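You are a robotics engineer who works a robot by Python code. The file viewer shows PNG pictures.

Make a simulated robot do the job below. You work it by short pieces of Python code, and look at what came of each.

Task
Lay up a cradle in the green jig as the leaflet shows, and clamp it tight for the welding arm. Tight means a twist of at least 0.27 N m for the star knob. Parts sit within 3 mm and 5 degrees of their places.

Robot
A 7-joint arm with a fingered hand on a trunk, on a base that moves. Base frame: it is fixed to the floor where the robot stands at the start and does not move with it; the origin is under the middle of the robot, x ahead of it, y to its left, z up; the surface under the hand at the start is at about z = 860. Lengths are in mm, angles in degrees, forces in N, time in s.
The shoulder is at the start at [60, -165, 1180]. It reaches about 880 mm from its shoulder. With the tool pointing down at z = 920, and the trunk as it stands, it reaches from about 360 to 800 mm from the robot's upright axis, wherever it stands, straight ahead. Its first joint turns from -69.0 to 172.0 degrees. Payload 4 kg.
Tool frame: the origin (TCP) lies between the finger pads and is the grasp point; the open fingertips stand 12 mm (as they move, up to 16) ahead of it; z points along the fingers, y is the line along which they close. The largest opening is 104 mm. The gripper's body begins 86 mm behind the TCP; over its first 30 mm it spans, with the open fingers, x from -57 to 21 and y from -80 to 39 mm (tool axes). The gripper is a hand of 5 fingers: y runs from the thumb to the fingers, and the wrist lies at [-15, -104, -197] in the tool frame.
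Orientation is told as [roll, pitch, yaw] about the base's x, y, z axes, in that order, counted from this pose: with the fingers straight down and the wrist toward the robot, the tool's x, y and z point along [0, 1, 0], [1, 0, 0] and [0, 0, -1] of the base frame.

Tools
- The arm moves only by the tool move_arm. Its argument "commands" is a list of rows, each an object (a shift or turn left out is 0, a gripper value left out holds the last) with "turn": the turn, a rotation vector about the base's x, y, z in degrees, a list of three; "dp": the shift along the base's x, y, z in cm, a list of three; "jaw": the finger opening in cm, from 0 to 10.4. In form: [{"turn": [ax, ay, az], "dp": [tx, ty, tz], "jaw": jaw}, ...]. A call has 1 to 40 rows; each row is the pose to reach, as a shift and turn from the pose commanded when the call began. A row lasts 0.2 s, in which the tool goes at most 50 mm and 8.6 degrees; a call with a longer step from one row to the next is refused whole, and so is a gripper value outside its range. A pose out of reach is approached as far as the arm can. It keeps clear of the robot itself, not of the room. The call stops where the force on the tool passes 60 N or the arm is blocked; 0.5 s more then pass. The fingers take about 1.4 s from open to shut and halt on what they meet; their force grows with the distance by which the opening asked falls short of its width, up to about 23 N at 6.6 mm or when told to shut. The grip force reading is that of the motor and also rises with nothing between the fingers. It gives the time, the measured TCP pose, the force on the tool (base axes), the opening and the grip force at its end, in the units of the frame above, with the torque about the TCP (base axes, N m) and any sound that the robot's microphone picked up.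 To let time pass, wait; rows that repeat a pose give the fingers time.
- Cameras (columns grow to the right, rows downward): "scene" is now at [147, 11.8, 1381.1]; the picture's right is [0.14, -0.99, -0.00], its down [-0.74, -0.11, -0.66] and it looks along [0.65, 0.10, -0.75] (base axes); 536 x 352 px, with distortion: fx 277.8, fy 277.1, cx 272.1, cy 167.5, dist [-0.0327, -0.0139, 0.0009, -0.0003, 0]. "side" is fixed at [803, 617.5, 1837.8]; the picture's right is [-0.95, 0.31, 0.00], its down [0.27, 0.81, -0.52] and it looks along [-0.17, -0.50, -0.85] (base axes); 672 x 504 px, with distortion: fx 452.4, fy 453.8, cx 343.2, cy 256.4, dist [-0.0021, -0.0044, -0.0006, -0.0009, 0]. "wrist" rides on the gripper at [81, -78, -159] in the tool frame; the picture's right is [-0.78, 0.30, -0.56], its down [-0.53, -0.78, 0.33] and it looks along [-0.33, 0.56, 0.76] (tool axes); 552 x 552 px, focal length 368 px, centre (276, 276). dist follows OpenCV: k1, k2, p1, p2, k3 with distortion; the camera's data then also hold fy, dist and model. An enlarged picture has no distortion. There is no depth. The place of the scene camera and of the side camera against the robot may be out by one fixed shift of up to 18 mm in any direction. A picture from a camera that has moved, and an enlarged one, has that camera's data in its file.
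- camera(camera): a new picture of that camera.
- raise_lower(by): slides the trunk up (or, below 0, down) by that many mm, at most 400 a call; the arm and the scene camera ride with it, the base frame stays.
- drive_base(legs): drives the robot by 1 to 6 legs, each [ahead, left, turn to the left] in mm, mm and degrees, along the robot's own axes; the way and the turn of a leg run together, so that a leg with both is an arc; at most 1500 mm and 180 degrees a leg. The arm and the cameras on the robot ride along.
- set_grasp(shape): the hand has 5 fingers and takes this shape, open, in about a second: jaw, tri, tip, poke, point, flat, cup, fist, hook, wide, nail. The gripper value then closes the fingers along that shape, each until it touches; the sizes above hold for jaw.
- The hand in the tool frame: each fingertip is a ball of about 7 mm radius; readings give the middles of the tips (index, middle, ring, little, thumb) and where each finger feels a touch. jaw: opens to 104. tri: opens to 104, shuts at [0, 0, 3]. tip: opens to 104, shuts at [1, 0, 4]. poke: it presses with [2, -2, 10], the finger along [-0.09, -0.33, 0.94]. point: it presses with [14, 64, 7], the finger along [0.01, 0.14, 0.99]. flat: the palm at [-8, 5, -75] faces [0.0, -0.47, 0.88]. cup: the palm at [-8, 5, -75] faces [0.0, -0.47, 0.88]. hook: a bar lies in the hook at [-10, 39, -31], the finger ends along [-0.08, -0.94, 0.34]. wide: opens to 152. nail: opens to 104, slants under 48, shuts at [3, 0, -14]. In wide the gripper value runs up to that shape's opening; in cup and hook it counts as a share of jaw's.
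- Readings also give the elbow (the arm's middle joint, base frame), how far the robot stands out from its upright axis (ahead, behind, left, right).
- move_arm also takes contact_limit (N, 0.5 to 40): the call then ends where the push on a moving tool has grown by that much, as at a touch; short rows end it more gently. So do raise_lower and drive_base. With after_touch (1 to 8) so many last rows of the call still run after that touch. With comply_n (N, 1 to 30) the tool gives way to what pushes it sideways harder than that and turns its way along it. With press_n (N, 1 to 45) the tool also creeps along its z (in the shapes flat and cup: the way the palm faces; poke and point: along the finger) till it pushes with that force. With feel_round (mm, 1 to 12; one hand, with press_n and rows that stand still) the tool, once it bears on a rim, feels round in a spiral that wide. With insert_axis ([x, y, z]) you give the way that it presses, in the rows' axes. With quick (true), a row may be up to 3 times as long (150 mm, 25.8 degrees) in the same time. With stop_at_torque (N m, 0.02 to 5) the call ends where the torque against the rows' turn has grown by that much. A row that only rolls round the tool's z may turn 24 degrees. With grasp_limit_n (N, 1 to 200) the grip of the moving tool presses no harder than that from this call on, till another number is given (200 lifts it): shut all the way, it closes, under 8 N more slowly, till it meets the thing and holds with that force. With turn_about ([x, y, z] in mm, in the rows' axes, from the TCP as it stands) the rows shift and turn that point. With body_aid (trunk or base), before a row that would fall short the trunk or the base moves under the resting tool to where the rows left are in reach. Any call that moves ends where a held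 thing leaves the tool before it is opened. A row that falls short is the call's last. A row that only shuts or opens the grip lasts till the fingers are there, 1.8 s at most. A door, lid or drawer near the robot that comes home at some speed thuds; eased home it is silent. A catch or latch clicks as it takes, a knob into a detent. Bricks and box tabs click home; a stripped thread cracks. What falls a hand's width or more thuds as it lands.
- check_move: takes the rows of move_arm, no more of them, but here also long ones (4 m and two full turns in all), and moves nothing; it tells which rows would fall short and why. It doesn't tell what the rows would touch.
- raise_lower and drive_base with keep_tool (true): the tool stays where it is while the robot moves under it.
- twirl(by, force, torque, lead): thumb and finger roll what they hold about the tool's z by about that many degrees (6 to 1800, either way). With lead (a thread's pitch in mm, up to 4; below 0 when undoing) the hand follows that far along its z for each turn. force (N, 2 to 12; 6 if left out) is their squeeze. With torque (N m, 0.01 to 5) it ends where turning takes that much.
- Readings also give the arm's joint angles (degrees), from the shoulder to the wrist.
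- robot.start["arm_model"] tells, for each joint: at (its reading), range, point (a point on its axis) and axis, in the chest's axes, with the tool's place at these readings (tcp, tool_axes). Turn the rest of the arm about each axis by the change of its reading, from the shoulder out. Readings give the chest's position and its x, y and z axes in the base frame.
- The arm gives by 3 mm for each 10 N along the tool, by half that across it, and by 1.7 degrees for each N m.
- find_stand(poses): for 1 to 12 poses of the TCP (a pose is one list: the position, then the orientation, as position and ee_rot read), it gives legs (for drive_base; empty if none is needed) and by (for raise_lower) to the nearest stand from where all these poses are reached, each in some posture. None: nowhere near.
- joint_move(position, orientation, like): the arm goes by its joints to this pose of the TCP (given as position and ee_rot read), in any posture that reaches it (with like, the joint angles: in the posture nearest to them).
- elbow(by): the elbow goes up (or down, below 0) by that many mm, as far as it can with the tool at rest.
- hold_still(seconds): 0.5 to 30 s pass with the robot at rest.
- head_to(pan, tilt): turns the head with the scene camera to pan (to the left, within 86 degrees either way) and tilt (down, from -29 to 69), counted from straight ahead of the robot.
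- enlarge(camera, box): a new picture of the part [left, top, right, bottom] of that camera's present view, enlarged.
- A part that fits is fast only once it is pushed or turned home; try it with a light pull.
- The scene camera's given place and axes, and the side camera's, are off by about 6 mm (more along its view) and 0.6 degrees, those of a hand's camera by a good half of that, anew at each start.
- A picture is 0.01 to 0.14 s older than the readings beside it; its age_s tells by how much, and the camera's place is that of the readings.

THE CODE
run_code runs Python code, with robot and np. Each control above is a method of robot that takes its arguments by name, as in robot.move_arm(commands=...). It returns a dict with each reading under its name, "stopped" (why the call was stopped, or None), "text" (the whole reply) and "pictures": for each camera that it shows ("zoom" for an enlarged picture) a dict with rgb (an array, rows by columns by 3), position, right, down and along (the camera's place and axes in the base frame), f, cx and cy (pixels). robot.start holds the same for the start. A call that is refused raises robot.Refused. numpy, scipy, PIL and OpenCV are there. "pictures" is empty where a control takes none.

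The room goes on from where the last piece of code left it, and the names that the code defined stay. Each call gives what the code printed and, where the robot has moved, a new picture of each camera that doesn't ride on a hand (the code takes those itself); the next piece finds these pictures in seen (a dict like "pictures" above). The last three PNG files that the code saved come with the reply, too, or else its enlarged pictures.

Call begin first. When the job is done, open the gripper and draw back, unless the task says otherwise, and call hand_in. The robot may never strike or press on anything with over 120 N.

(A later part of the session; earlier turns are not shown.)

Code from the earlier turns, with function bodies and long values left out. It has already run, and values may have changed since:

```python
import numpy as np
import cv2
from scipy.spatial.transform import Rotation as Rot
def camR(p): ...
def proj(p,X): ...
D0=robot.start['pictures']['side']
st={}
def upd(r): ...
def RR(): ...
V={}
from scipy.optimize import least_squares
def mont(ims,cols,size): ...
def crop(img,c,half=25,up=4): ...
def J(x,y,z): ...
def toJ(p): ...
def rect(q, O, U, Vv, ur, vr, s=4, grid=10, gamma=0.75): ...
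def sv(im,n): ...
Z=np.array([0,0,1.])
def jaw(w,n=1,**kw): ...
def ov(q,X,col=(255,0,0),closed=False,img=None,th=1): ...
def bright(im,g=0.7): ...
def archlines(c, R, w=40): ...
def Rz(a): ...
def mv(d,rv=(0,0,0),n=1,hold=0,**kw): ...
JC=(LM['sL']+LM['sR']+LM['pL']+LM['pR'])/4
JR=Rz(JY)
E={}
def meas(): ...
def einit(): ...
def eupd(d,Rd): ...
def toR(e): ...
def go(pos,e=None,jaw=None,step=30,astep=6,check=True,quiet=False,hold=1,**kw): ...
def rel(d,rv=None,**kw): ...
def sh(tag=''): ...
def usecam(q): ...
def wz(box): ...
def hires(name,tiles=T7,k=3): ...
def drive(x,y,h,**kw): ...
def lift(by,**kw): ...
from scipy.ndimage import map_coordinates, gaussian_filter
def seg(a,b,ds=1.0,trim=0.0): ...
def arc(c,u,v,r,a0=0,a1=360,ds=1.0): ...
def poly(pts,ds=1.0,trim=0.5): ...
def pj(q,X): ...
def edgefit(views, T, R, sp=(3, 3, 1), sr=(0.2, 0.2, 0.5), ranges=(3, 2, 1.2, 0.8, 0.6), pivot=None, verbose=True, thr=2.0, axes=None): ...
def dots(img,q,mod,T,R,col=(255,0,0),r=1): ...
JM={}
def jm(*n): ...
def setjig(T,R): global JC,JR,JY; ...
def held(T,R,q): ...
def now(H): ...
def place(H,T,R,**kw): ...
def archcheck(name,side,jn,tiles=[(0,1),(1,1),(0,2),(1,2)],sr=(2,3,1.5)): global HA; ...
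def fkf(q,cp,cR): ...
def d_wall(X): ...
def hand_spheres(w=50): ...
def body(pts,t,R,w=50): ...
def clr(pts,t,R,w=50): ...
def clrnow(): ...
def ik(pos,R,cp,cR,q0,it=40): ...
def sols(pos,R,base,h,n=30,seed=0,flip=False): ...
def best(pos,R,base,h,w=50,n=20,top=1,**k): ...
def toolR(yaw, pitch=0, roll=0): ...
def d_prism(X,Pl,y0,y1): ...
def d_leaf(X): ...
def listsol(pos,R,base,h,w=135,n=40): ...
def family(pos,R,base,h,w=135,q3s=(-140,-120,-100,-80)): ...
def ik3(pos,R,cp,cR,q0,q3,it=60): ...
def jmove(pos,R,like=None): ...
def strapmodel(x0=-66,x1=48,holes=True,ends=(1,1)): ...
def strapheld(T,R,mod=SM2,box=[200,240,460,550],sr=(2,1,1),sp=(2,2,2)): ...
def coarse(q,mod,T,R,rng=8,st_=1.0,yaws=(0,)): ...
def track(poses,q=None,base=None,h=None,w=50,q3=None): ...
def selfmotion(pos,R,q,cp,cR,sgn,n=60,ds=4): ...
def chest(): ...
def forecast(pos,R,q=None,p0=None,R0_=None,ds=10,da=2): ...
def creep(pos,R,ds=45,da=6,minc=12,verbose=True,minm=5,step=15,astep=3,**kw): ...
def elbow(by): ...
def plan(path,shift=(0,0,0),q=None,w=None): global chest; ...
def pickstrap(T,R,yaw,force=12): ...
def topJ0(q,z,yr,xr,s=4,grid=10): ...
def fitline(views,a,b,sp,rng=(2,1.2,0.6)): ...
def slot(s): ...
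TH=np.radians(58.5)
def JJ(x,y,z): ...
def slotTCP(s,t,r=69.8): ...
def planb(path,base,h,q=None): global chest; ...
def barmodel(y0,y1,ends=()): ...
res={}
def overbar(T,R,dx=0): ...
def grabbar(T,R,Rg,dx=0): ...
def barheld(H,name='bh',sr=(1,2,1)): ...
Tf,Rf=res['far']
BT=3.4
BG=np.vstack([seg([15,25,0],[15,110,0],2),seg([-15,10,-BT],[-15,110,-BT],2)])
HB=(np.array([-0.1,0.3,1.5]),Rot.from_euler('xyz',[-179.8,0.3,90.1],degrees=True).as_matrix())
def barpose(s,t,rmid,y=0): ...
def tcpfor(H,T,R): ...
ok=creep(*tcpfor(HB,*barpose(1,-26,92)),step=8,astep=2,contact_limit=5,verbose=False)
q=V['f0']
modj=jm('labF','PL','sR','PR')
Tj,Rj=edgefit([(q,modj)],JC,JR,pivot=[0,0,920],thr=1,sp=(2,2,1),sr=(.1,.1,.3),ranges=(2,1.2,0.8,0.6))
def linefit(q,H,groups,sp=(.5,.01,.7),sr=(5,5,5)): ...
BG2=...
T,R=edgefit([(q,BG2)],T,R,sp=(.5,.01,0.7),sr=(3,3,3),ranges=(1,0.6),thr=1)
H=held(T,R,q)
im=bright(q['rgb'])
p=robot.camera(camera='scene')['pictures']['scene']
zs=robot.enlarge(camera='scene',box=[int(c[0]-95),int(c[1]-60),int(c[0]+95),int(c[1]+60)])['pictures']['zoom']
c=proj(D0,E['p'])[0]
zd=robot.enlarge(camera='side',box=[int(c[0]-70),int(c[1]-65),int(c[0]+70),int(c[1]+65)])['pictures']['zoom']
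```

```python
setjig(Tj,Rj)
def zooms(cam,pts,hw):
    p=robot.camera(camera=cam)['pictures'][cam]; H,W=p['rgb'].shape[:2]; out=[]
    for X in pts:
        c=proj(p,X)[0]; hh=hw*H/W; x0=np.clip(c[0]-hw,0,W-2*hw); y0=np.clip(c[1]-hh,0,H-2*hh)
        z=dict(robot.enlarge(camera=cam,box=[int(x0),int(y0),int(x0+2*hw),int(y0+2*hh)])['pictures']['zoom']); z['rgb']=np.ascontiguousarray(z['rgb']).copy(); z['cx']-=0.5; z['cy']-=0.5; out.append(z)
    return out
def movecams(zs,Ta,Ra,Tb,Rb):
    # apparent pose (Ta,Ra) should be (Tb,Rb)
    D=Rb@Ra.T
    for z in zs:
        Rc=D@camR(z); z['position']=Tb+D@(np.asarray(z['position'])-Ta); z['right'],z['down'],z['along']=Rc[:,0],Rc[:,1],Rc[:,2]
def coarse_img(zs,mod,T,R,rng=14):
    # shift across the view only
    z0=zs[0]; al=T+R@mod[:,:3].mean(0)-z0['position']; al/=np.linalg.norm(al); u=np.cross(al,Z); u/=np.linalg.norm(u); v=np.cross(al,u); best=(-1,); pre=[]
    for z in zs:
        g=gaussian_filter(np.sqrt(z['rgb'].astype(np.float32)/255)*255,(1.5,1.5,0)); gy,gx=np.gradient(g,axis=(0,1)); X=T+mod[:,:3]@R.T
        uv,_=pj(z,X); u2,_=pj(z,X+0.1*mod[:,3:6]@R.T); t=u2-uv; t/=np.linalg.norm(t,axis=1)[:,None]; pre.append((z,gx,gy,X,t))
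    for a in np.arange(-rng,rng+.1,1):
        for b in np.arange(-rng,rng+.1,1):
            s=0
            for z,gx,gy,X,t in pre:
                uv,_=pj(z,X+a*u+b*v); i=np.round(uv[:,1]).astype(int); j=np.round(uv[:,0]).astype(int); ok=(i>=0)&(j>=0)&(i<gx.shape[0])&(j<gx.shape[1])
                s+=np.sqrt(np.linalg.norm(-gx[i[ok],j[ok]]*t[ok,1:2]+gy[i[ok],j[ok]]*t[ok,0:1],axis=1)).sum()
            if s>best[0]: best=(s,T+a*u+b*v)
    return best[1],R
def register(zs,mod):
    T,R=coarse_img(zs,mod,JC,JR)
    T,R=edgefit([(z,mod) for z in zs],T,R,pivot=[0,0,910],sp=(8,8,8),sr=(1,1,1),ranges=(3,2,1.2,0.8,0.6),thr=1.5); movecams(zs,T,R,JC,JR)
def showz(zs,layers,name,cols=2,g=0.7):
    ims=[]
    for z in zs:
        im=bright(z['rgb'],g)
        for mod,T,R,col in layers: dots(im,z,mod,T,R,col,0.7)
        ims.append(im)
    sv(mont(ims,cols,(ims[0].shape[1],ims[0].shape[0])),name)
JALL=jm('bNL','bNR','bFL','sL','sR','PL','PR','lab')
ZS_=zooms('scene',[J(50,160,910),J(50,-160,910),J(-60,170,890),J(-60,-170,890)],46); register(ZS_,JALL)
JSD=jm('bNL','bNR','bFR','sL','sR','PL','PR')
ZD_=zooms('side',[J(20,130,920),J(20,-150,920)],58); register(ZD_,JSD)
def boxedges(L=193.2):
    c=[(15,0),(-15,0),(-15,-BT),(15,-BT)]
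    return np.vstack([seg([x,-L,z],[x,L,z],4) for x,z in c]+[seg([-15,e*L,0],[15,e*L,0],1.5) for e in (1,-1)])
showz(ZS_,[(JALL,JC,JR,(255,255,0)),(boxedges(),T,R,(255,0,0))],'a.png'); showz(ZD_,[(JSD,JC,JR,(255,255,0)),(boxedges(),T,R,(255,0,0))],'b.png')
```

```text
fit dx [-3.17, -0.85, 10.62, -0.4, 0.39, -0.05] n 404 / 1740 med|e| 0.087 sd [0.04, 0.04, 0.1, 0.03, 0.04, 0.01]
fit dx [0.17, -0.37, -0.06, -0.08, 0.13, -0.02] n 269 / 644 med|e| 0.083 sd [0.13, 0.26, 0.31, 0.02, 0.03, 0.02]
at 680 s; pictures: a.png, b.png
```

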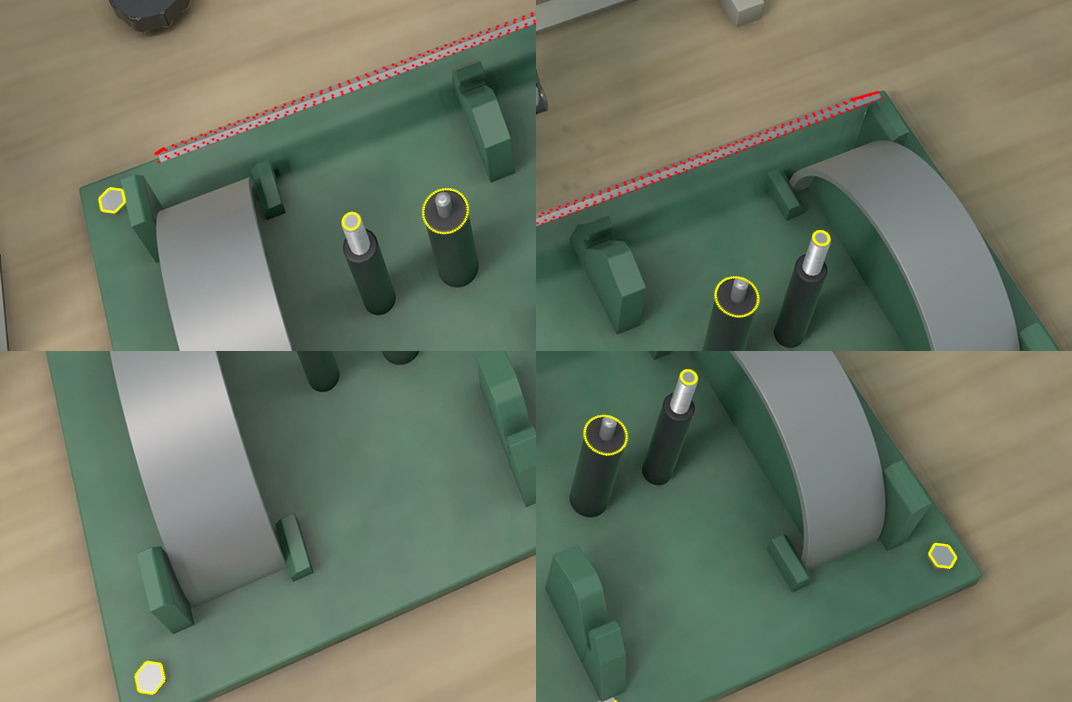

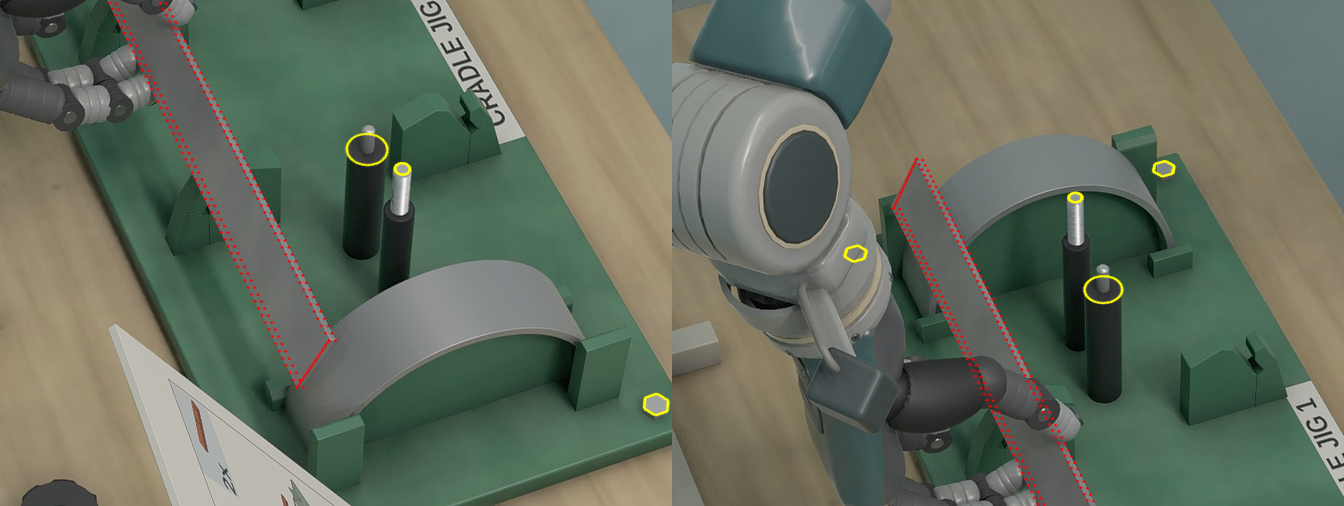

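```python
CORN=[(15,0),(-15,0),(-15,-BT),(15,-BT)]
def silh(z,T,R,spans,ends=(),ds=2):
    c=R.T@(np.asarray(z['position'])-T); a0=np.arctan2(-c[2]-BT/2,-c[0])
    an=[(np.arctan2(zz-c[2],x-c[0])-a0+np.pi)%(2*np.pi)-np.pi for x,zz in CORN]; L=[]
    for i in (int(np.argmin(an)),int(np.argmax(an))):
        x,zz=CORN[i]
        for y0,y1 in spans: L.append(seg([x,y0,zz],[x,y1,zz],ds))
    for e in ends:
        facing=c[1]*e>193.2; top=c[2]>0
        zz=(-BT if facing else 0) if top else (0 if facing else -BT)
        L.append(seg([-13,e*193.2,zz],[13,e*193.2,zz],0.6))
    return np.vstack(L)
def inslot(T,R,s):
    n,d=slot(s); out={}
    for y in (193.2,60,0,-60,-193.2):
        p=toJ(T+R@[0,y,-BT/2])-[0,0,871.7]; out[y]=(round(p@n,1),round(p@d,1),round(p[1],1))
    nb=JR.T@R[:,2]; ang=np.degrees(np.arctan2(s*nb[0],nb[2]))
    print('(r,t,y):',[tuple(map(float,v)) for v in out.values()],'tilt',round(ang,1))
def barfit(q,ZS,ZD,T,R,s,wspans=((25,125),),side_ends=(1,-1),scene_ends=(),rngs=(2.5,1.5,1,0.6),sr=(2,4,2),sp=(1,2,1)):
    for it in range(2):
        views=[(q,silh(q,T,R,wspans))]+[(z,silh(z,T,R,((45,190),(-190,-45)),scene_ends)) for z in ZS]+[(z,silh(z,T,R,((45,190),(-190,-70)),side_ends)) for z in ZD]
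        T,R=edgefit(views,T,R,sp=sp,sr=sr,ranges=rngs if it==0 else (1,0.6),thr=1.2,verbose=it==1)
    inslot(T,R,s); return T,R,views
T,R,views=barfit(q,ZS_[:2],ZD_,T,R,1); H=held(T,R,q); print('in tool',H[0],Rot.from_matrix(H[1]).as_euler('xyz',degrees=True))
def showv(views,T,R,name):
    ims=[]
    for z,mod in views:
        im=bright(z['rgb']); dots(im,z,mod,T,R,(255,0,0),0.7 if im.shape[0]<1000 else 2)
        if im.shape[0]>1000: im=im[400:1100,0:1070]
        ims.append(cv2.resize(im,(600,int(600*im.shape[0]/im.shape[1])),interpolation=cv2.INTER_AREA))
    hh=max(i.shape[0] for i in ims); ims=[cv2.copyMakeBorder(i,0,hh-i.shape[0],0,0,0) for i in ims]
    sv(mont(ims,2,(600,hh)),name)
showv(views,T,R,'a.png')
```

```text
fit dx [0.41, -0.1, -0.05, -0.01, -1.54, 0.01] n 734 / 1376 med|e| 0.077 sd [0.04, 0.08, 0.02, 0.01, 0.07, 0.02]
(r,t,y): [(91.5, -23.7, 191.5), (91.2, -24.3, 58.3), (91.1, -24.6, -1.7), (91.0, -24.9, -61.7), (90.8, -25.4, -194.9)] tilt 63.3
in tool [-2.   1.5  1.7] [-179.5   -4.5   90.6]
at 680 s; pictures: a.png
```

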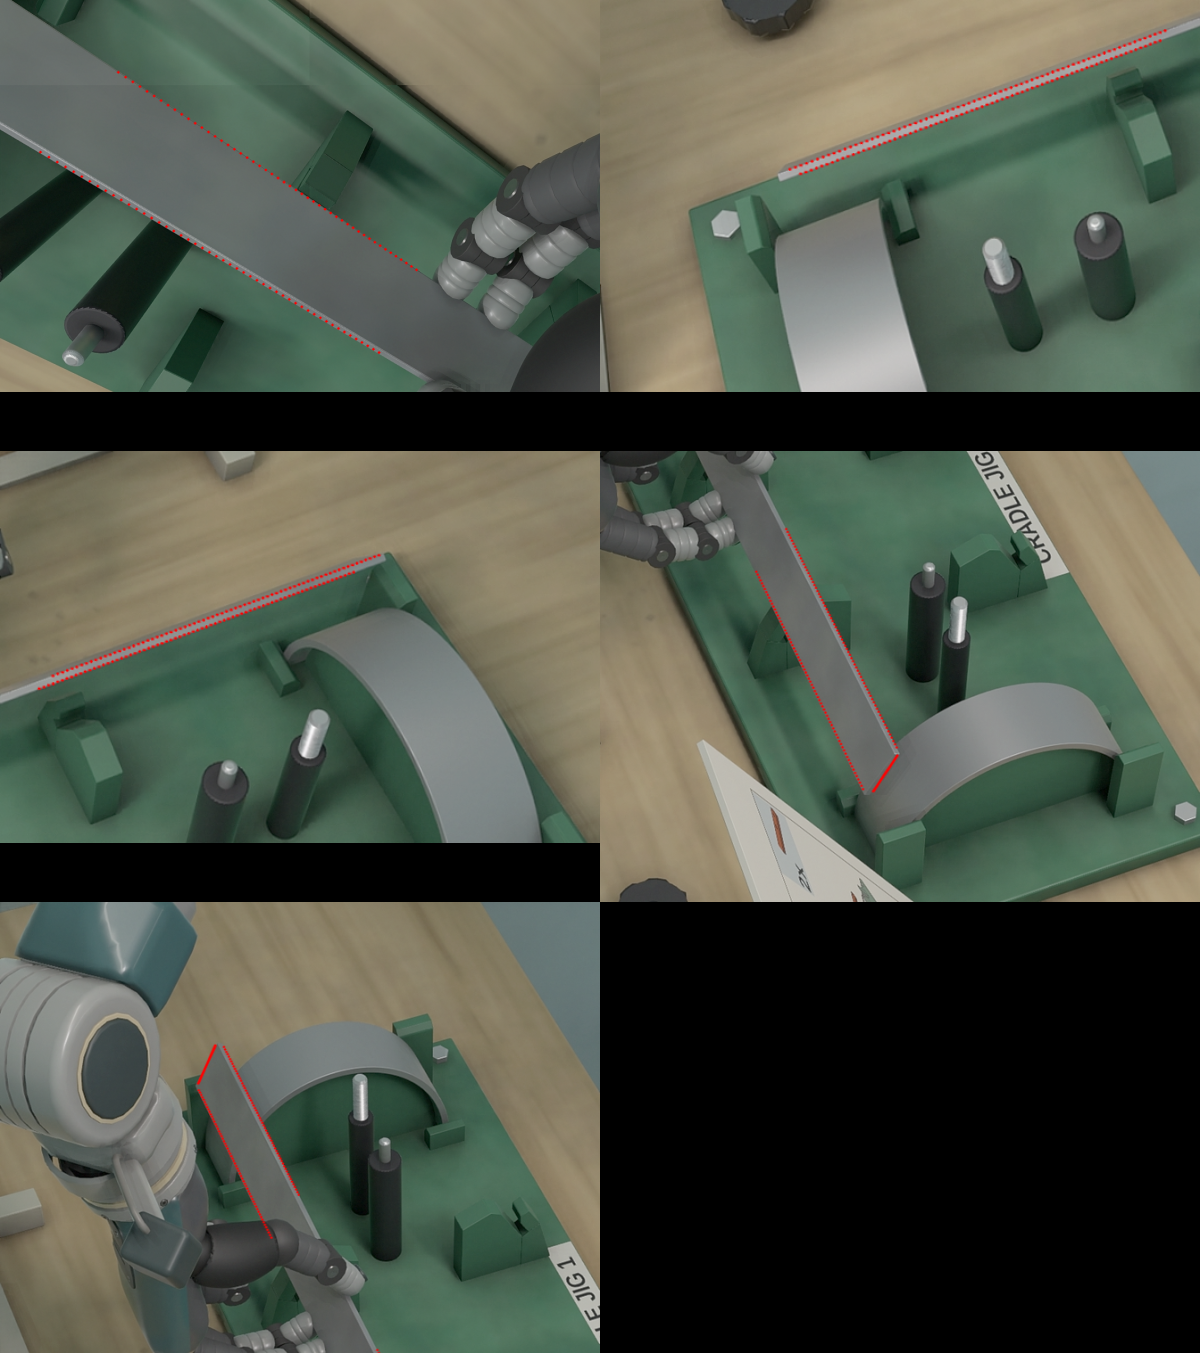

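```python
ims=[]; CR=[]
for z,e in ((ZS_[0],1),(ZS_[1],-1),(ZD_[0],1),(ZD_[1],-1)):
    c=pj(z,np.array([T+R@[0,e*190,-1.7]]))[0][0]; im=bright(crop(z['rgb'],c,40,6),0.6)
    a=im.copy()
    for x,zz in CORN:
        u=(pj(z,np.array([T+R@[x,e*193.2,zz]]))[0][0]-c+40)*6; cv2.circle(a,(int(u[0]),int(u[1])),2,(255,0,0),-1)
    ims.append(a); CR.append((z,c))
sv(mont(ims,2,(480,480)),'a.png')
```

```text
at 680 s; pictures: a.png
```

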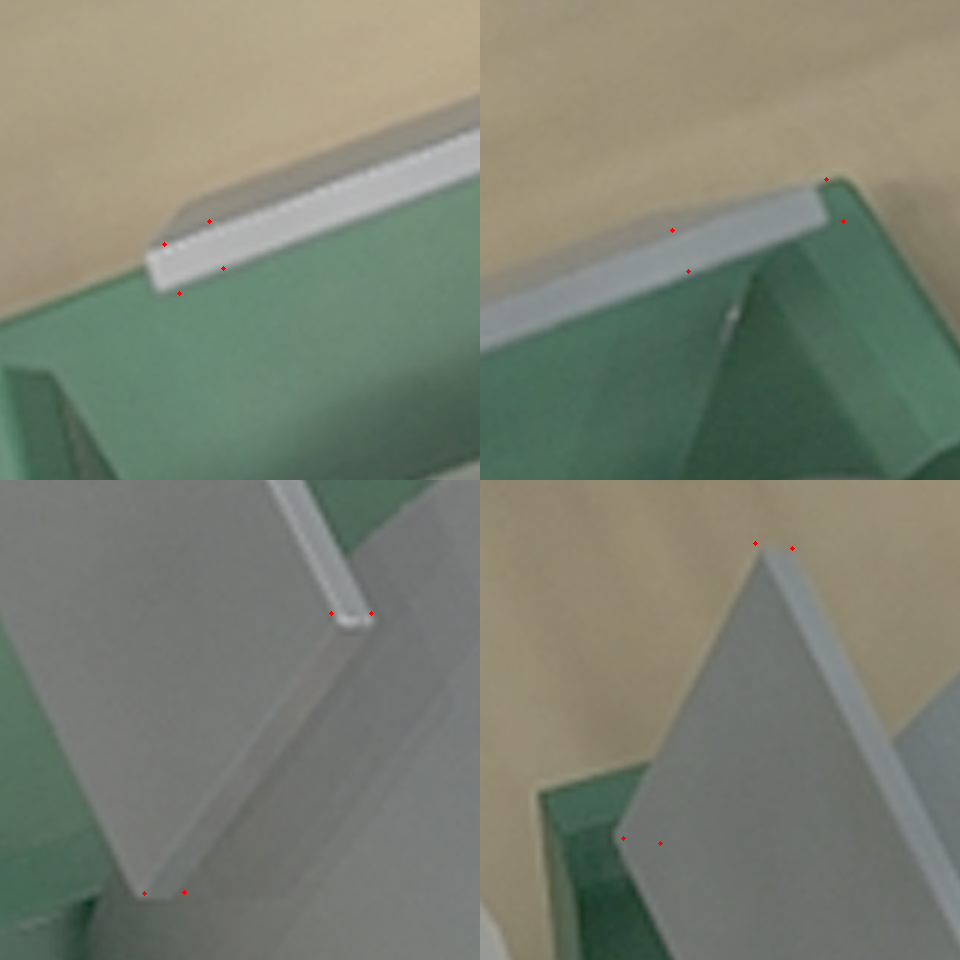

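```python
def cornerfit(CR,picks,T0,R0_,s):
    obs=[]
    for i,e,(x,zz),(u,v) in picks:
        z,c=CR[i]; obs.append((z,np.array([x,e*193.2,zz]),c-40+np.array([u%480,v%480])/6))
    def pose(x): return T0+R0_@x[:3],R0_@Rot.from_rotvec(x[3:],degrees=True).as_matrix()
    def f(x):
        T,R=pose(x); return np.concatenate([pj(z,np.array([T+R@p]))[0][0]-uv for z,p,uv in obs])
    so=least_squares(f,np.zeros(6)); print('rms px',np.sqrt(np.mean(so.fun**2))); T,R=pose(so.x); inslot(T,R,s); return T,R
UO,UI,LO,LI=(-15,0),(-15,-BT),(15,0),(15,-BT)
T,R=cornerfit(CR,[(0,1,UO,(145,254)),(0,1,UI,(158,294)),(0,1,LO,(186,202)),(1,-1,UO,(812,186)),(1,-1,UI,(828,220)),(1,-1,LO,(660,211)),(2,1,UO,(340,624)),(2,1,UI,(375,624)),(2,1,LO,(140,897)),(2,1,LI,(174,899)),(3,-1,UO,(762,546)),(3,-1,UI,(796,552)),(3,-1,LO,(615,836))],T,R,1)
H=held(T,R,q); print('in tool',H[0],Rot.from_matrix(H[1]).as_euler('xyz',degrees=True))
im=bright(q['rgb']); dots(im,q,boxedges(),T,R,r=1.2); sv(im[350:1400,0:1400],'a.png')
```

```text
rms px 0.48615935675293315
(r,t,y): [(92.5, -24.2, 192.7), (92.3, -24.9, 59.5), (92.2, -25.1, -0.5), (92.1, -25.4, -60.5), (91.8, -26.1, -193.7)] tilt 60.5
in tool [-0.8  0.8  0.7] [-179.5   -1.7   90.6]
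at 680 s; pictures: a.png
```

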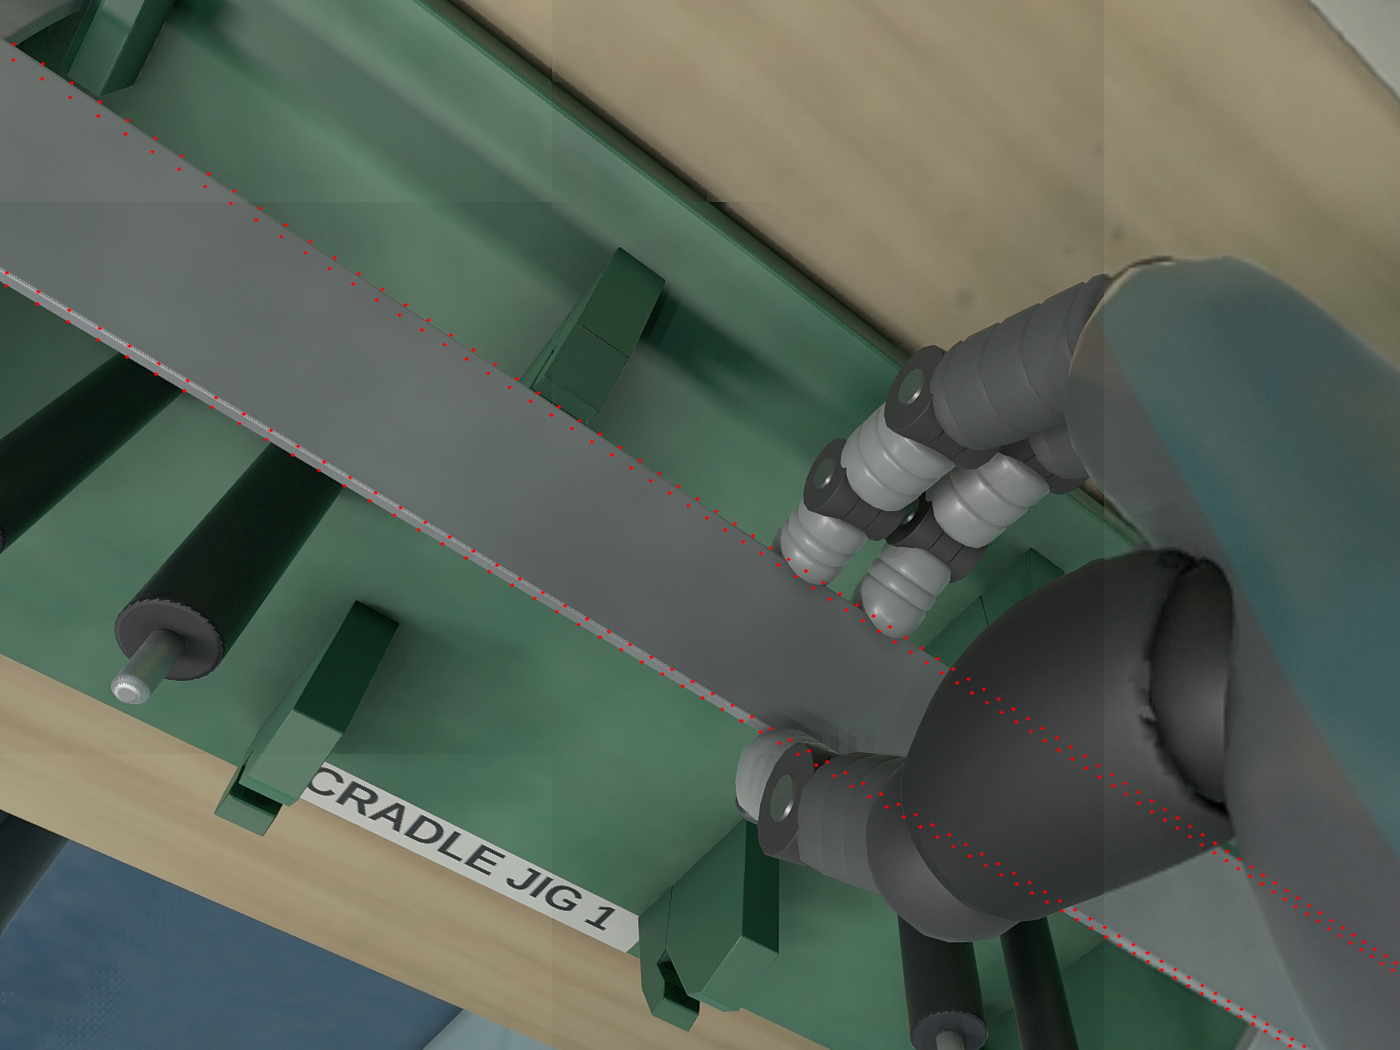

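```python
HB=H
place(HB,*barpose(1,-22,78),step=5,astep=1,contact_limit=4)
place(HB,*barpose(1,-19,72),step=2,contact_limit=4); upd(robot.hold_still(seconds=1.5)); sh()
def endviews(T,R,sc=True):
    CR=[]; ims=[]
    ZS=zooms('scene',[J(50,160,910),J(50,-160,910),J(-60,170,890),J(-60,-170,890)],46); register(ZS,JALL)
    ZD=zooms('side',[J(20,130,920),J(20,-150,920)],58); register(ZD,JSD)
    for z,e in ((ZS[0],1),(ZS[1],-1),(ZD[0],1),(ZD[1],-1)):
        c=pj(z,np.array([T+R@[0,e*190,-1.7]]))[0][0]; a=bright(crop(z['rgb'],c,40,6),0.6)
        for x,zz in CORN:
            u=(pj(z,np.array([T+R@[x,e*193.2,zz]]))[0][0]-c+40)*6; cv2.circle(a,(int(u[0]),int(u[1])),2,(255,0,0),-1)
        ims.append(a); CR.append((z,c))
    sv(mont(ims,2,(480,480)),'a.png'); return CR,ZS,ZD
q=hires('f1',tiles=[(0,1),(1,1),(0,2),(1,2)])
Tj,Rj=edgefit([(q,modj)],JC,JR,pivot=[0,0,920],thr=1,sp=(2,2,1),sr=(.1,.1,.3),ranges=(2,1.2,0.8,0.6)); print(Tj-JC); setjig(Tj,Rj)
T,R=now(HB); inslot(T,R,1); CR,ZS_,ZD_=endviews(T,R)
im=bright(q['rgb']); dots(im,q,boxedges(),T,R,r=1.2); sv(im[350:1400,0:1400],'b.png')
```

```text
est [ 575.6 -183.9  934.3] [ 0.5 56.7  4.3] F [0.7, 0.5, -3.0] T [-0.02, -0.04, -0.02] open 26.1 ff 11.5 stop None {'touch': [[8.5, 15.1, 3.8], [-8.5, 15.5, 3.5], None, None, [-0.9, -14.9, 3.4]]}
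 est [ 572.1 -184.   928.5] [ 0.2 56.9  4.1] F [0.8, -0.1, -2.9] T [0.05, -0.02, -0.02] open 26.4 ff 11.9 stop None {'touch': [[9.2, 15.0, 4.2], [-7.7, 15.2, 4.2], None, None, [0.1, -14.3, 2.8]]}
 est [ 572.1 -184.   928.5] [ 0.2 56.9  4.1] F [-0.2, -0.6, -2.9] T [0.04, -0.02, -0.01] open 26.4 ff 12.7 stop None {'mean force': [0.16, 0.12, -3.07], 'touch': [[8.3, 15.6, 4.6], [-8.0, 15.5, 3.9], None, None, [0.0, -14.4, 3.0]]}
fit dx [-0.58, -0.47, -0.67, 0.12, -0.04, 0.29] n 240 / 249 med|e| 0.059 sd [0.11, 0.06, 0.1, 0.05, 0.02, 0.05]
[ 0.1  1.5 -0.7]
(r,t,y): [(73.2, -18.1, 193.3), (72.9, -18.9, 60.2), (72.8, -19.2, 0.2), (72.7, -19.5, -59.8), (72.5, -20.3, -193.0)] tilt 58.6
fit dx [-4.71, -0.33, 10.79, -0.55, 0.43, -0.32] n 405 / 1740 med|e| 0.092 sd [0.04, 0.04, 0.1, 0.03, 0.04, 0.01]
fit dx [-0.27, 0.33, 0.47, -0.21, 0.15, -0.31] n 285 / 644 med|e| 0.082 sd [0.13, 0.25, 0.3, 0.02, 0.03, 0.01]
at 684 s; pictures: scene, side, a.png, b.png
```

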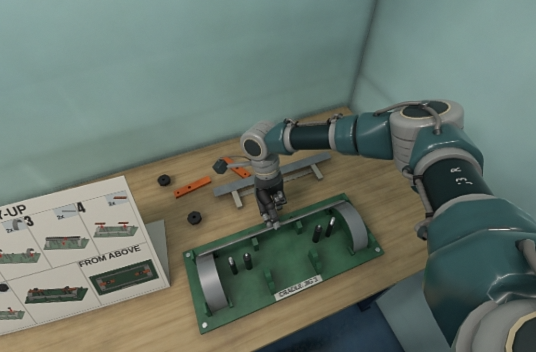

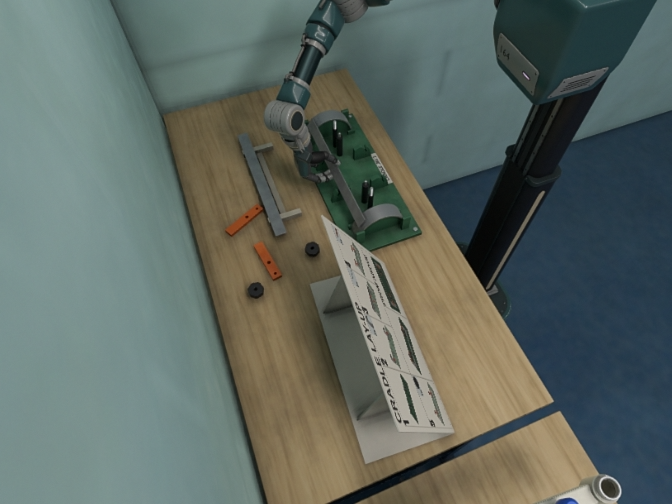

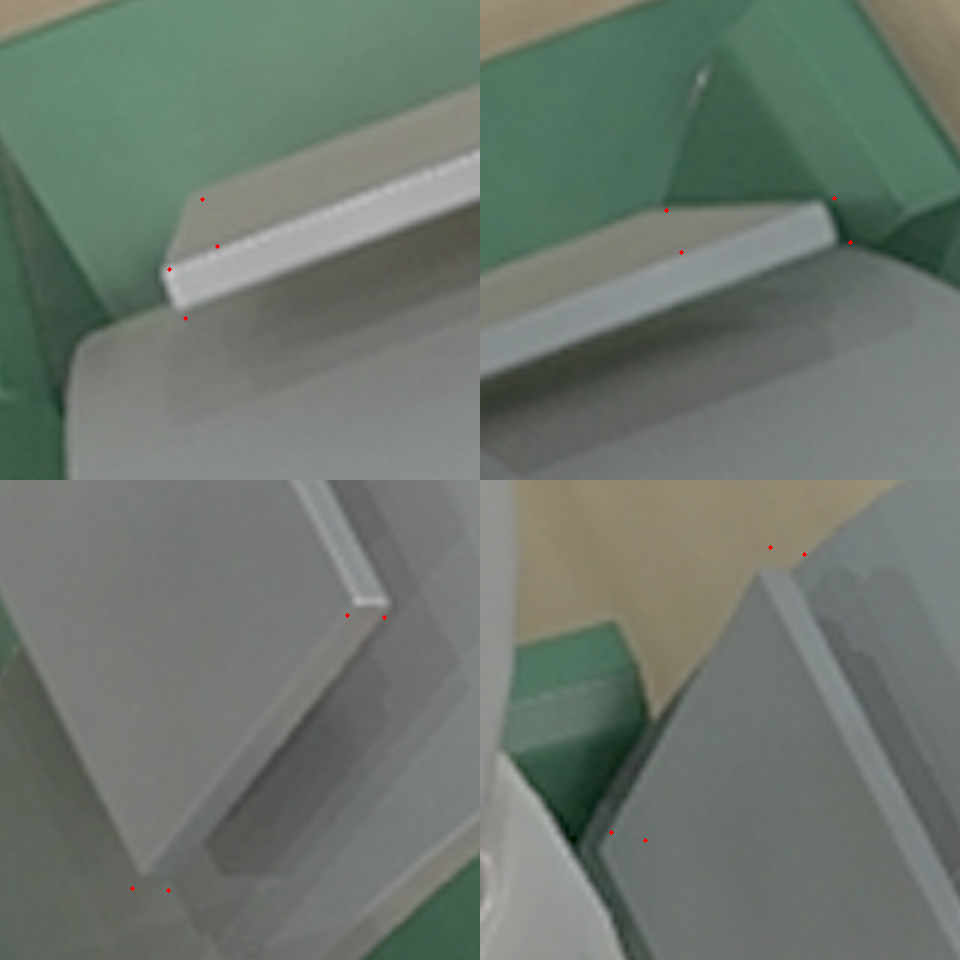

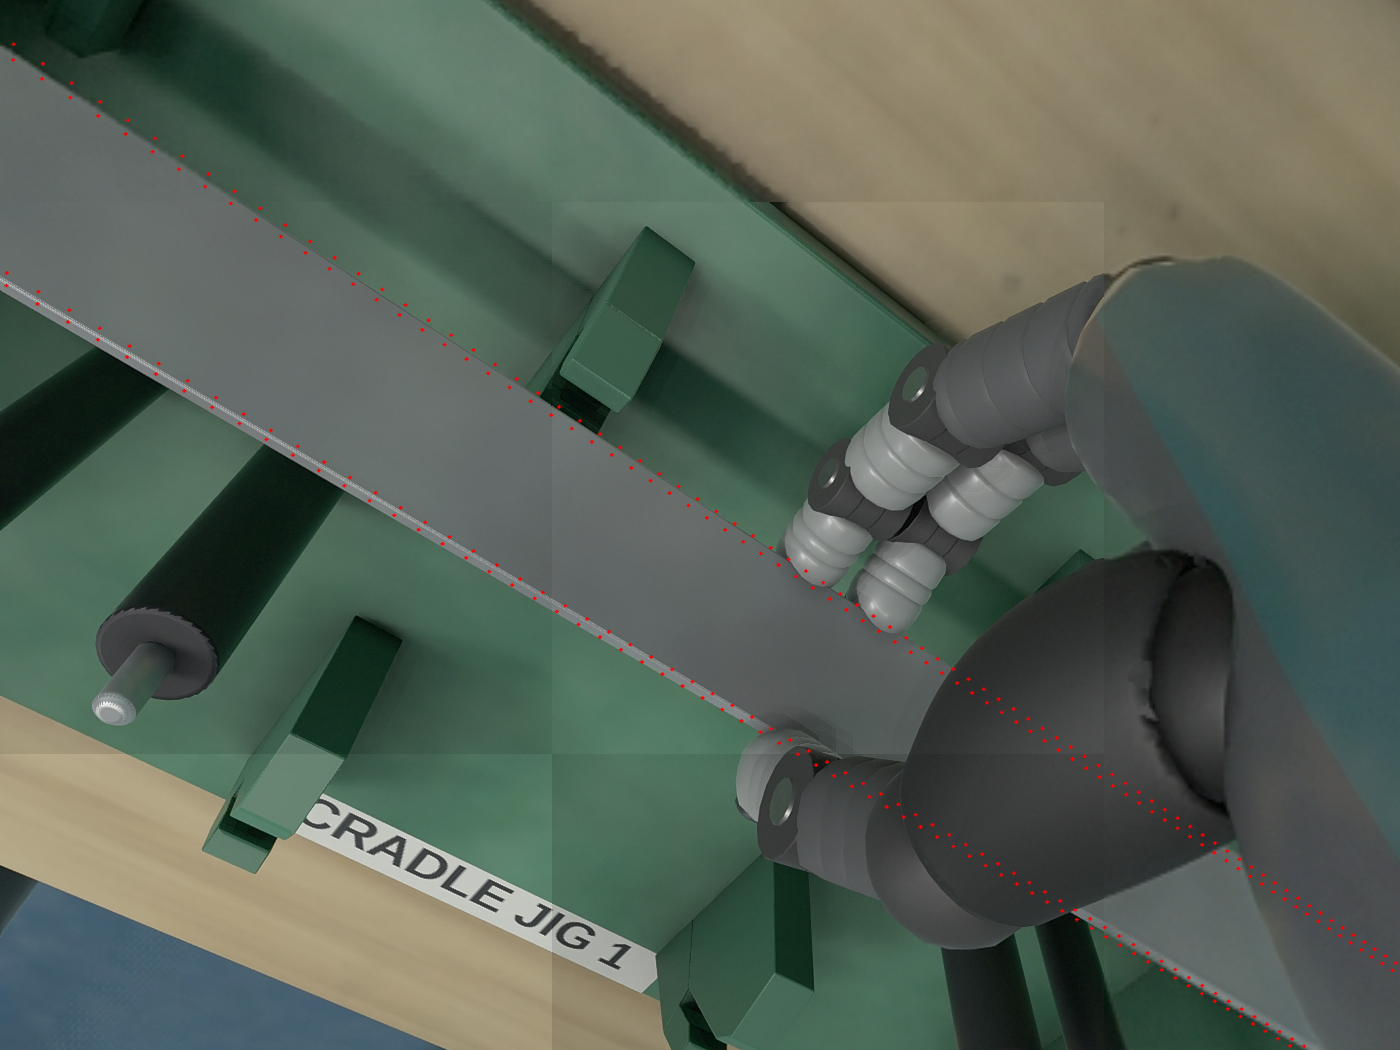

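```python
T,R=cornerfit(CR,[(0,1,UO,(161,269)),(0,1,UI,(177,311)),(0,1,LO,(192,198)),(1,-1,UO,(821,200)),(1,-1,UI,(838,240)),(1,-1,LO,(655,210)),(2,1,UO,(355,604)),(2,1,UI,(389,606)),(2,1,LO,(142,875)),(2,1,LI,(176,877)),(3,-1,UO,(759,569)),(3,-1,UI,(789,575)),(3,-1,LO,(600,850))],T,R,1)
HB=held(T,R,q)
place(HB,*barpose(1,-17,70.6),step=1.5,contact_limit=4)
place(HB,*barpose(1,-8,70.2),step=1.5,contact_limit=4,hold=2)
if not st['stopped']: place(HB,*barpose(1,3,69.8),step=1,contact_limit=4.5,hold=2)
upd(robot.hold_still(seconds=1)); sh()
T,R=now(HB); inslot(T,R,1); CR,ZS_,ZD_=endviews(T,R)
z=wz([100,150,400,450]); sv(bright(z['rgb']),'b.png')
```

```text
rms px 0.3938658617688664
(r,t,y): [(73.7, -19.8, 193.6), (73.4, -19.3, 60.4), (73.2, -19.1, 0.5), (73.1, -18.9, -59.5), (72.7, -18.4, -192.7)] tilt 58.6
 est [ 571.1 -184.4  925.4] [-0.2 56.8  3.8] F [0.0, -0.4, -3.3] T [-0.01, -0.04, 0.01] open 24.1 ff 11.8 stop None {'touch': [[9.4, 15.8, 4.9], [-9.2, 16.0, 4.2], None, None, [-0.6, -13.9, 3.3]]}
 est [ 575.4 -184.3  917.3] [-0.3 56.8  3.8] F [1.3, 0.5, -1.7] T [-0.02, -0.01, -0.03] open 26.1 ff 11.6 stop None {'mean force': [1.07, 0.0, -2.41], 'touch': [[8.6, 15.9, 4.3], [-8.7, 15.7, 4.4], None, None, [0.1, -14.7, 1.9]]}
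 est [ 580.5 -183.9  908.1] [-0.3 56.8  3.8] F [-0.2, -1.1, 0.4] T [0.01, 0.06, 0.0] open 25.4 ff 12.4 stop None {'mean force': [-0.54, -0.13, 0.04], 'touch': [[9.6, 14.8, 4.0], [-10.9, 15.4, 2.5], None, None, [0.3, -15.2, 3.0]]}
 est [ 580.5 -183.9  908.1] [-0.3 56.8  3.8] F [-1.3, -1.2, 1.4] T [0.02, 0.0, -0.02] open 24.9 ff 11.7 stop None {'mean force': [-0.72, -0.1, 0.84], 'touch': [[8.7, 14.7, 4.4], [-9.5, 12.9, 4.0], None, None, [0.6, -15.0, 3.1]]}
(r,t,y): [(69.8, 2.7, 192.3), (69.8, 2.7, 59.8), (69.8, 2.7, 0.1), (69.8, 2.7, -59.6), (69.8, 2.7, -192.2)] tilt 58.6
fit dx [-3.9, -0.86, 11.14, -0.55, 0.45, -0.33] n 400 / 1740 med|e| 0.086 sd [0.04, 0.04, 0.1, 0.03, 0.04, 0.01]
fit dx [-0.25, 0.36, 0.48, -0.21, 0.16, -0.3] n 261 / 644 med|e| 0.067 sd [0.13, 0.26, 0.31, 0.02, 0.04, 0.02]
at 691 s; pictures: scene, side, a.png, b.png
```

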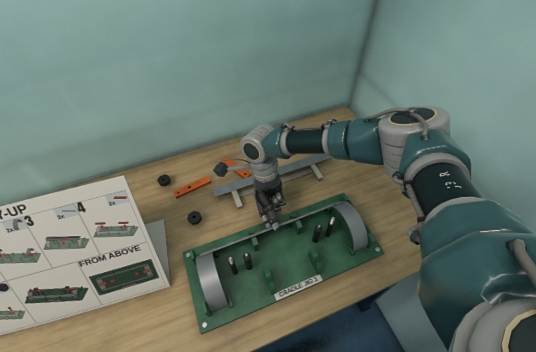

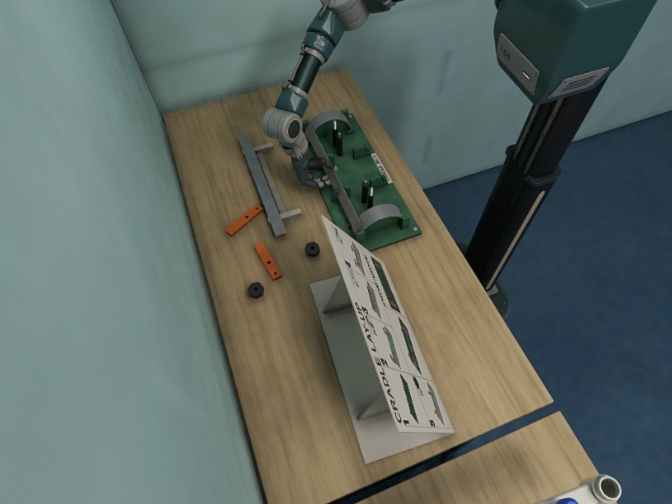

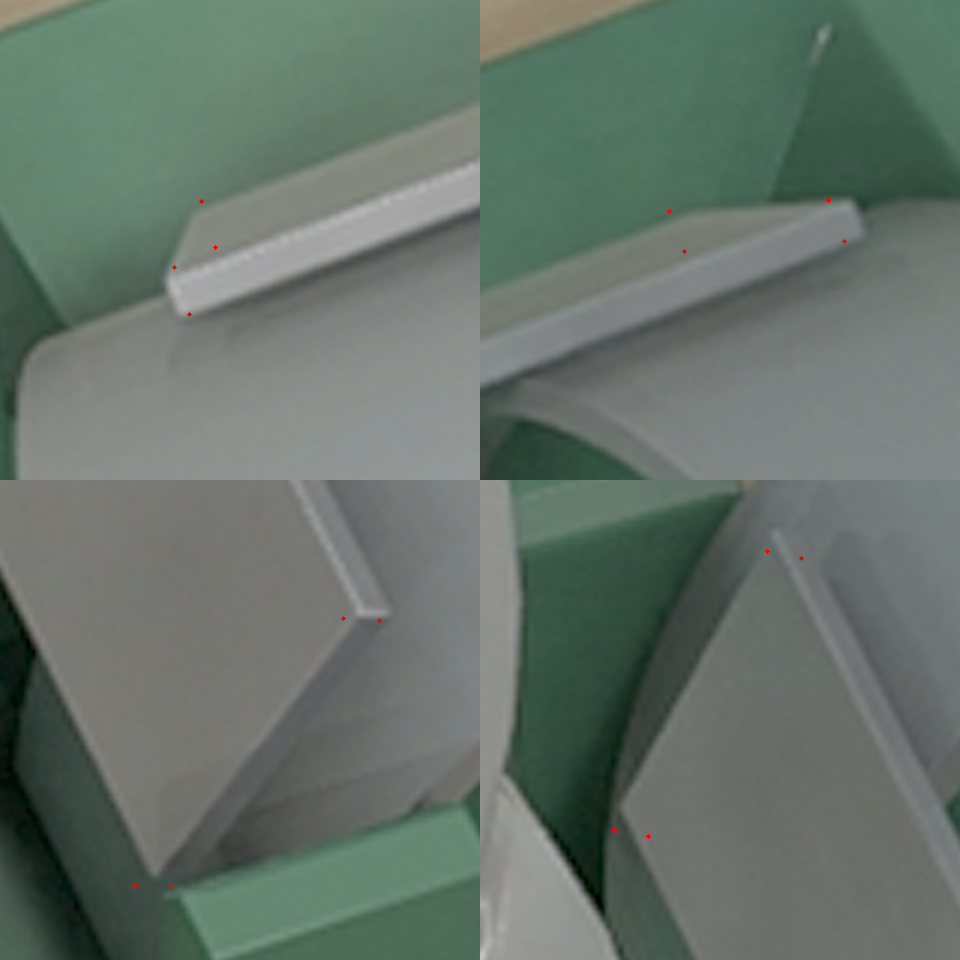

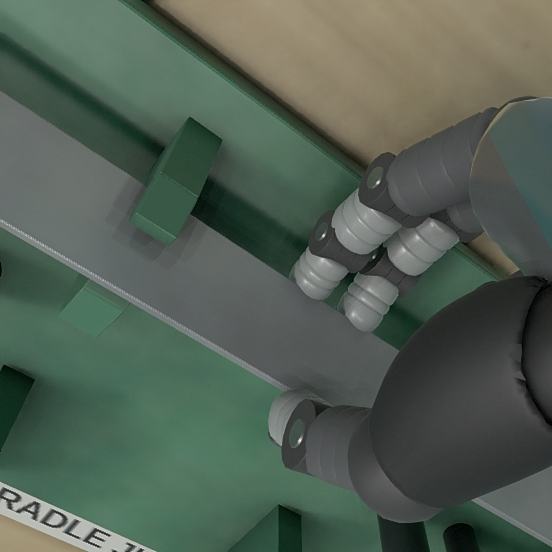

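```python
T,R=cornerfit(CR,[(0,1,UO,(165,277)),(0,1,UI,(181,319)),(0,1,LO,(197,208)),(1,-1,UO,(850,200)),(1,-1,UI,(865,236)),(1,-1,LO,(692,212)),(2,1,UO,(357,616)),(2,1,UI,(391,616)),(2,1,LO,(156,878)),(3,-1,UO,(775,530)),(3,-1,LO,(621,810))],T,R,1)
n,d=slot(1); n=JR@n; d=JR@d
rel(-d*2.5,hold=2)
jaw(31,2); sh(); jaw(35,2); sh()
rel(n*30,step=4,contact_limit=4)
rel(n*20+[0,0,40],step=10,contact_limit=4)
T,R=barpose(1,0.5,69.6); CR,ZS_,ZD_=endviews(T,R)
```

```text
rms px 0.8713160905146174
(r,t,y): [(69.4, 1.6, 192.5), (69.6, 1.0, 60.0), (69.7, 0.8, 0.3), (69.8, 0.5, -59.4), (69.9, -0.1, -192.0)] tilt 59.1
 est [ 579.3 -183.9  910.4] [-0.2 56.9  3.8] F [0.9, 0.3, -3.0] T [-0.01, -0.02, 0.02] open 24.7 ff 12.1 stop None {'mean force': [0.72, 0.16, -2.93], 'touch': [[10.2, 14.8, 3.8], [-9.7, 14.9, 4.0], None, None, [-0.2, -14.8, 3.3]]}
 est [ 579.3 -183.9  910.4] [-0.2 56.9  3.8] F [0.5, 0.2, -0.3] T [0.03, 0.0, 0.01] open 29.4 ff 0.0 stop None {'mean force': [0.56, 0.1, -1.06]}
 est [ 579.3 -183.9  910.4] [-0.2 56.9  3.8] F [0.4, 0.0, -0.1] T [-0.01, 0.01, 0.02] open 36.6 ff 0.0 stop None {'mean force': [-0.13, 0.03, 0.09]}
 est [ 604.9 -182.4  926. ] [-0.2 56.9  3.8] F [-0.5, 0.4, 0.0] T [-0.02, -0.01, 0.03] open 36.6 ff 0.0 stop None 
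 est [ 622.  -181.1  975.6] [-0.2 56.9  3.8] F [0.9, -0.4, 0.9] T [0.03, -0.01, -0.02] open 36.6 ff 0.0 stop None 
fit dx [-3.89, -0.79, 11.12, -0.53, 0.47, -0.34] n 403 / 1740 med|e| 0.085 sd [0.04, 0.03, 0.1, 0.03, 0.04, 0.01]
fit dx [-0.26, 0.31, 0.45, -0.22, 0.14, -0.3] n 306 / 644 med|e| 0.072 sd [0.12, 0.24, 0.29, 0.02, 0.03, 0.01]
at 698 s; pictures: scene, side, a.png
```

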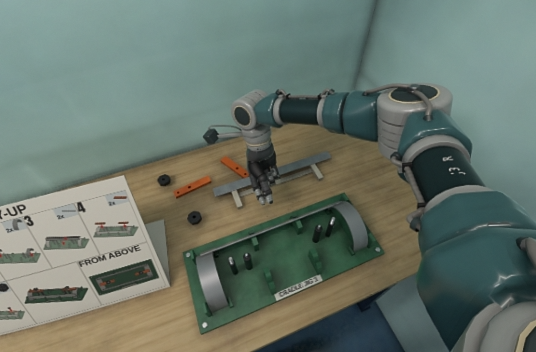

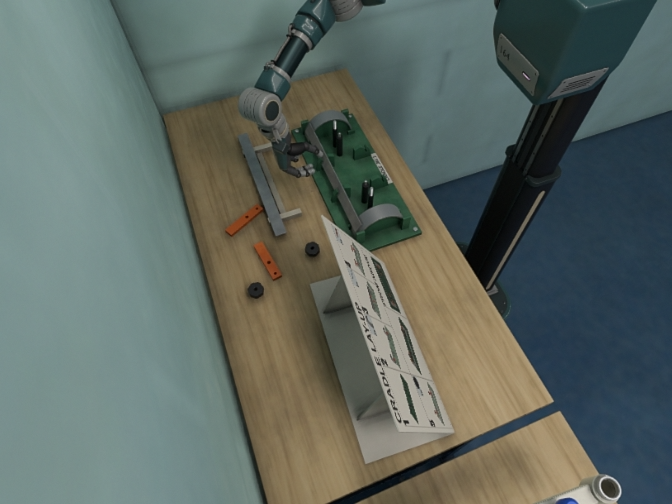

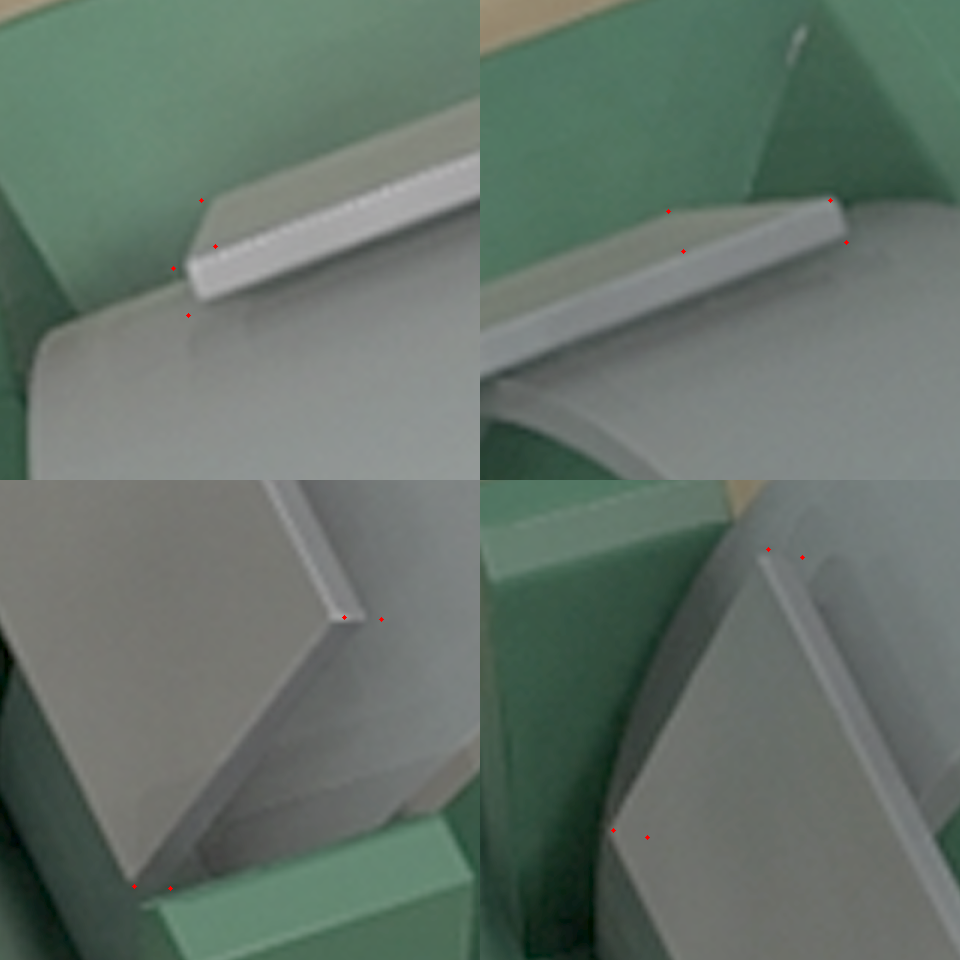

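```python
def on(R): U,_,Vt=np.linalg.svd(R); return U@Vt
_eupd=eupd
def eupd(d,Rd): _eupd(d,on(Rd)); E['R']=on(E['R'])
def held(T,R,q): return (q['R'].T@(T-q['tcp']),on(q['R'].T@R))
_setjig=setjig
def setjig(T,R): _setjig(T,on(R))
E['R']=on(E['R']); setjig(JC,JR)
ok=creep(JJ(205,30,1030),toolR(3.4),contact_limit=5,verbose=False); assert ok
q1=hires('b2',tiles=[(0,1),(1,1)])
ok=creep(JJ(225,-225,1010),toolR(3.4),contact_limit=5,verbose=False); assert ok
q2=hires('b3',tiles=[(0,1),(1,1)])
def barmodel(y0,y1,ends=()):
    L=[seg([15,y0,0],[15,y1,0],2),seg([-15,y0,-3],[-15,y1,-3],2)]
    for e in ends: L.append(seg([-14,e*193.2,0],[14,e*193.2,0],0.5))
    return np.vstack(L)
BL=barmodel(60,190,(1,)); BR=barmodel(-190,-60,(-1,))
T0,R0b=coarse(q1,BL,*res['far'],rng=4)
Tq,Rq=edgefit([(q1,BL),(q2,BR)],T0,R0b,sp=(2,2,1),sr=(.1,.05,.5),ranges=(1.5,1,0.6),thr=1); print(Tq,Rot.from_matrix(Rq).as_euler('xyz',degrees=True),res['far'][0])
ims=[]
for q,mod in ((q1,BL),(q2,BR)):
    im=bright(q['rgb']); dots(im,q,mod,Tq,Rq,r=1.2); ims.append(im[450:1150,200:1150])
sv(np.vstack(ims),'a.png')
```

```text
[ 720.8 -145.5 1030.3] [ 74.  47. -96. 104.  39. -60.  72.] [451.5, -426.3, 1310.8] ((155, 'cam'), (182, 'hand6')) [-0.1, 0.8, 0.0] 
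[ 755.6 -399.  1010.4] [  77.   66. -102.   83.   68.  -32.   31.] [368.1, -497.4, 1340.0] ((389, 'cam'), (115, 'elbow')) [0.5, -0.5, -0.9] 
fit dx [1.12, 0.14, -3.16, 0.12, 0.0, 0.22] n 369 / 372 med|e| 0.053 sd [0.09, 0.04, 0.25, 0.07, 0.05, 0.03]
[ 765.3 -249.8  876.2] [0.  0.  3.5] [ 764.2 -249.   879.4]
at 721 s; pictures: scene, side, a.png
```

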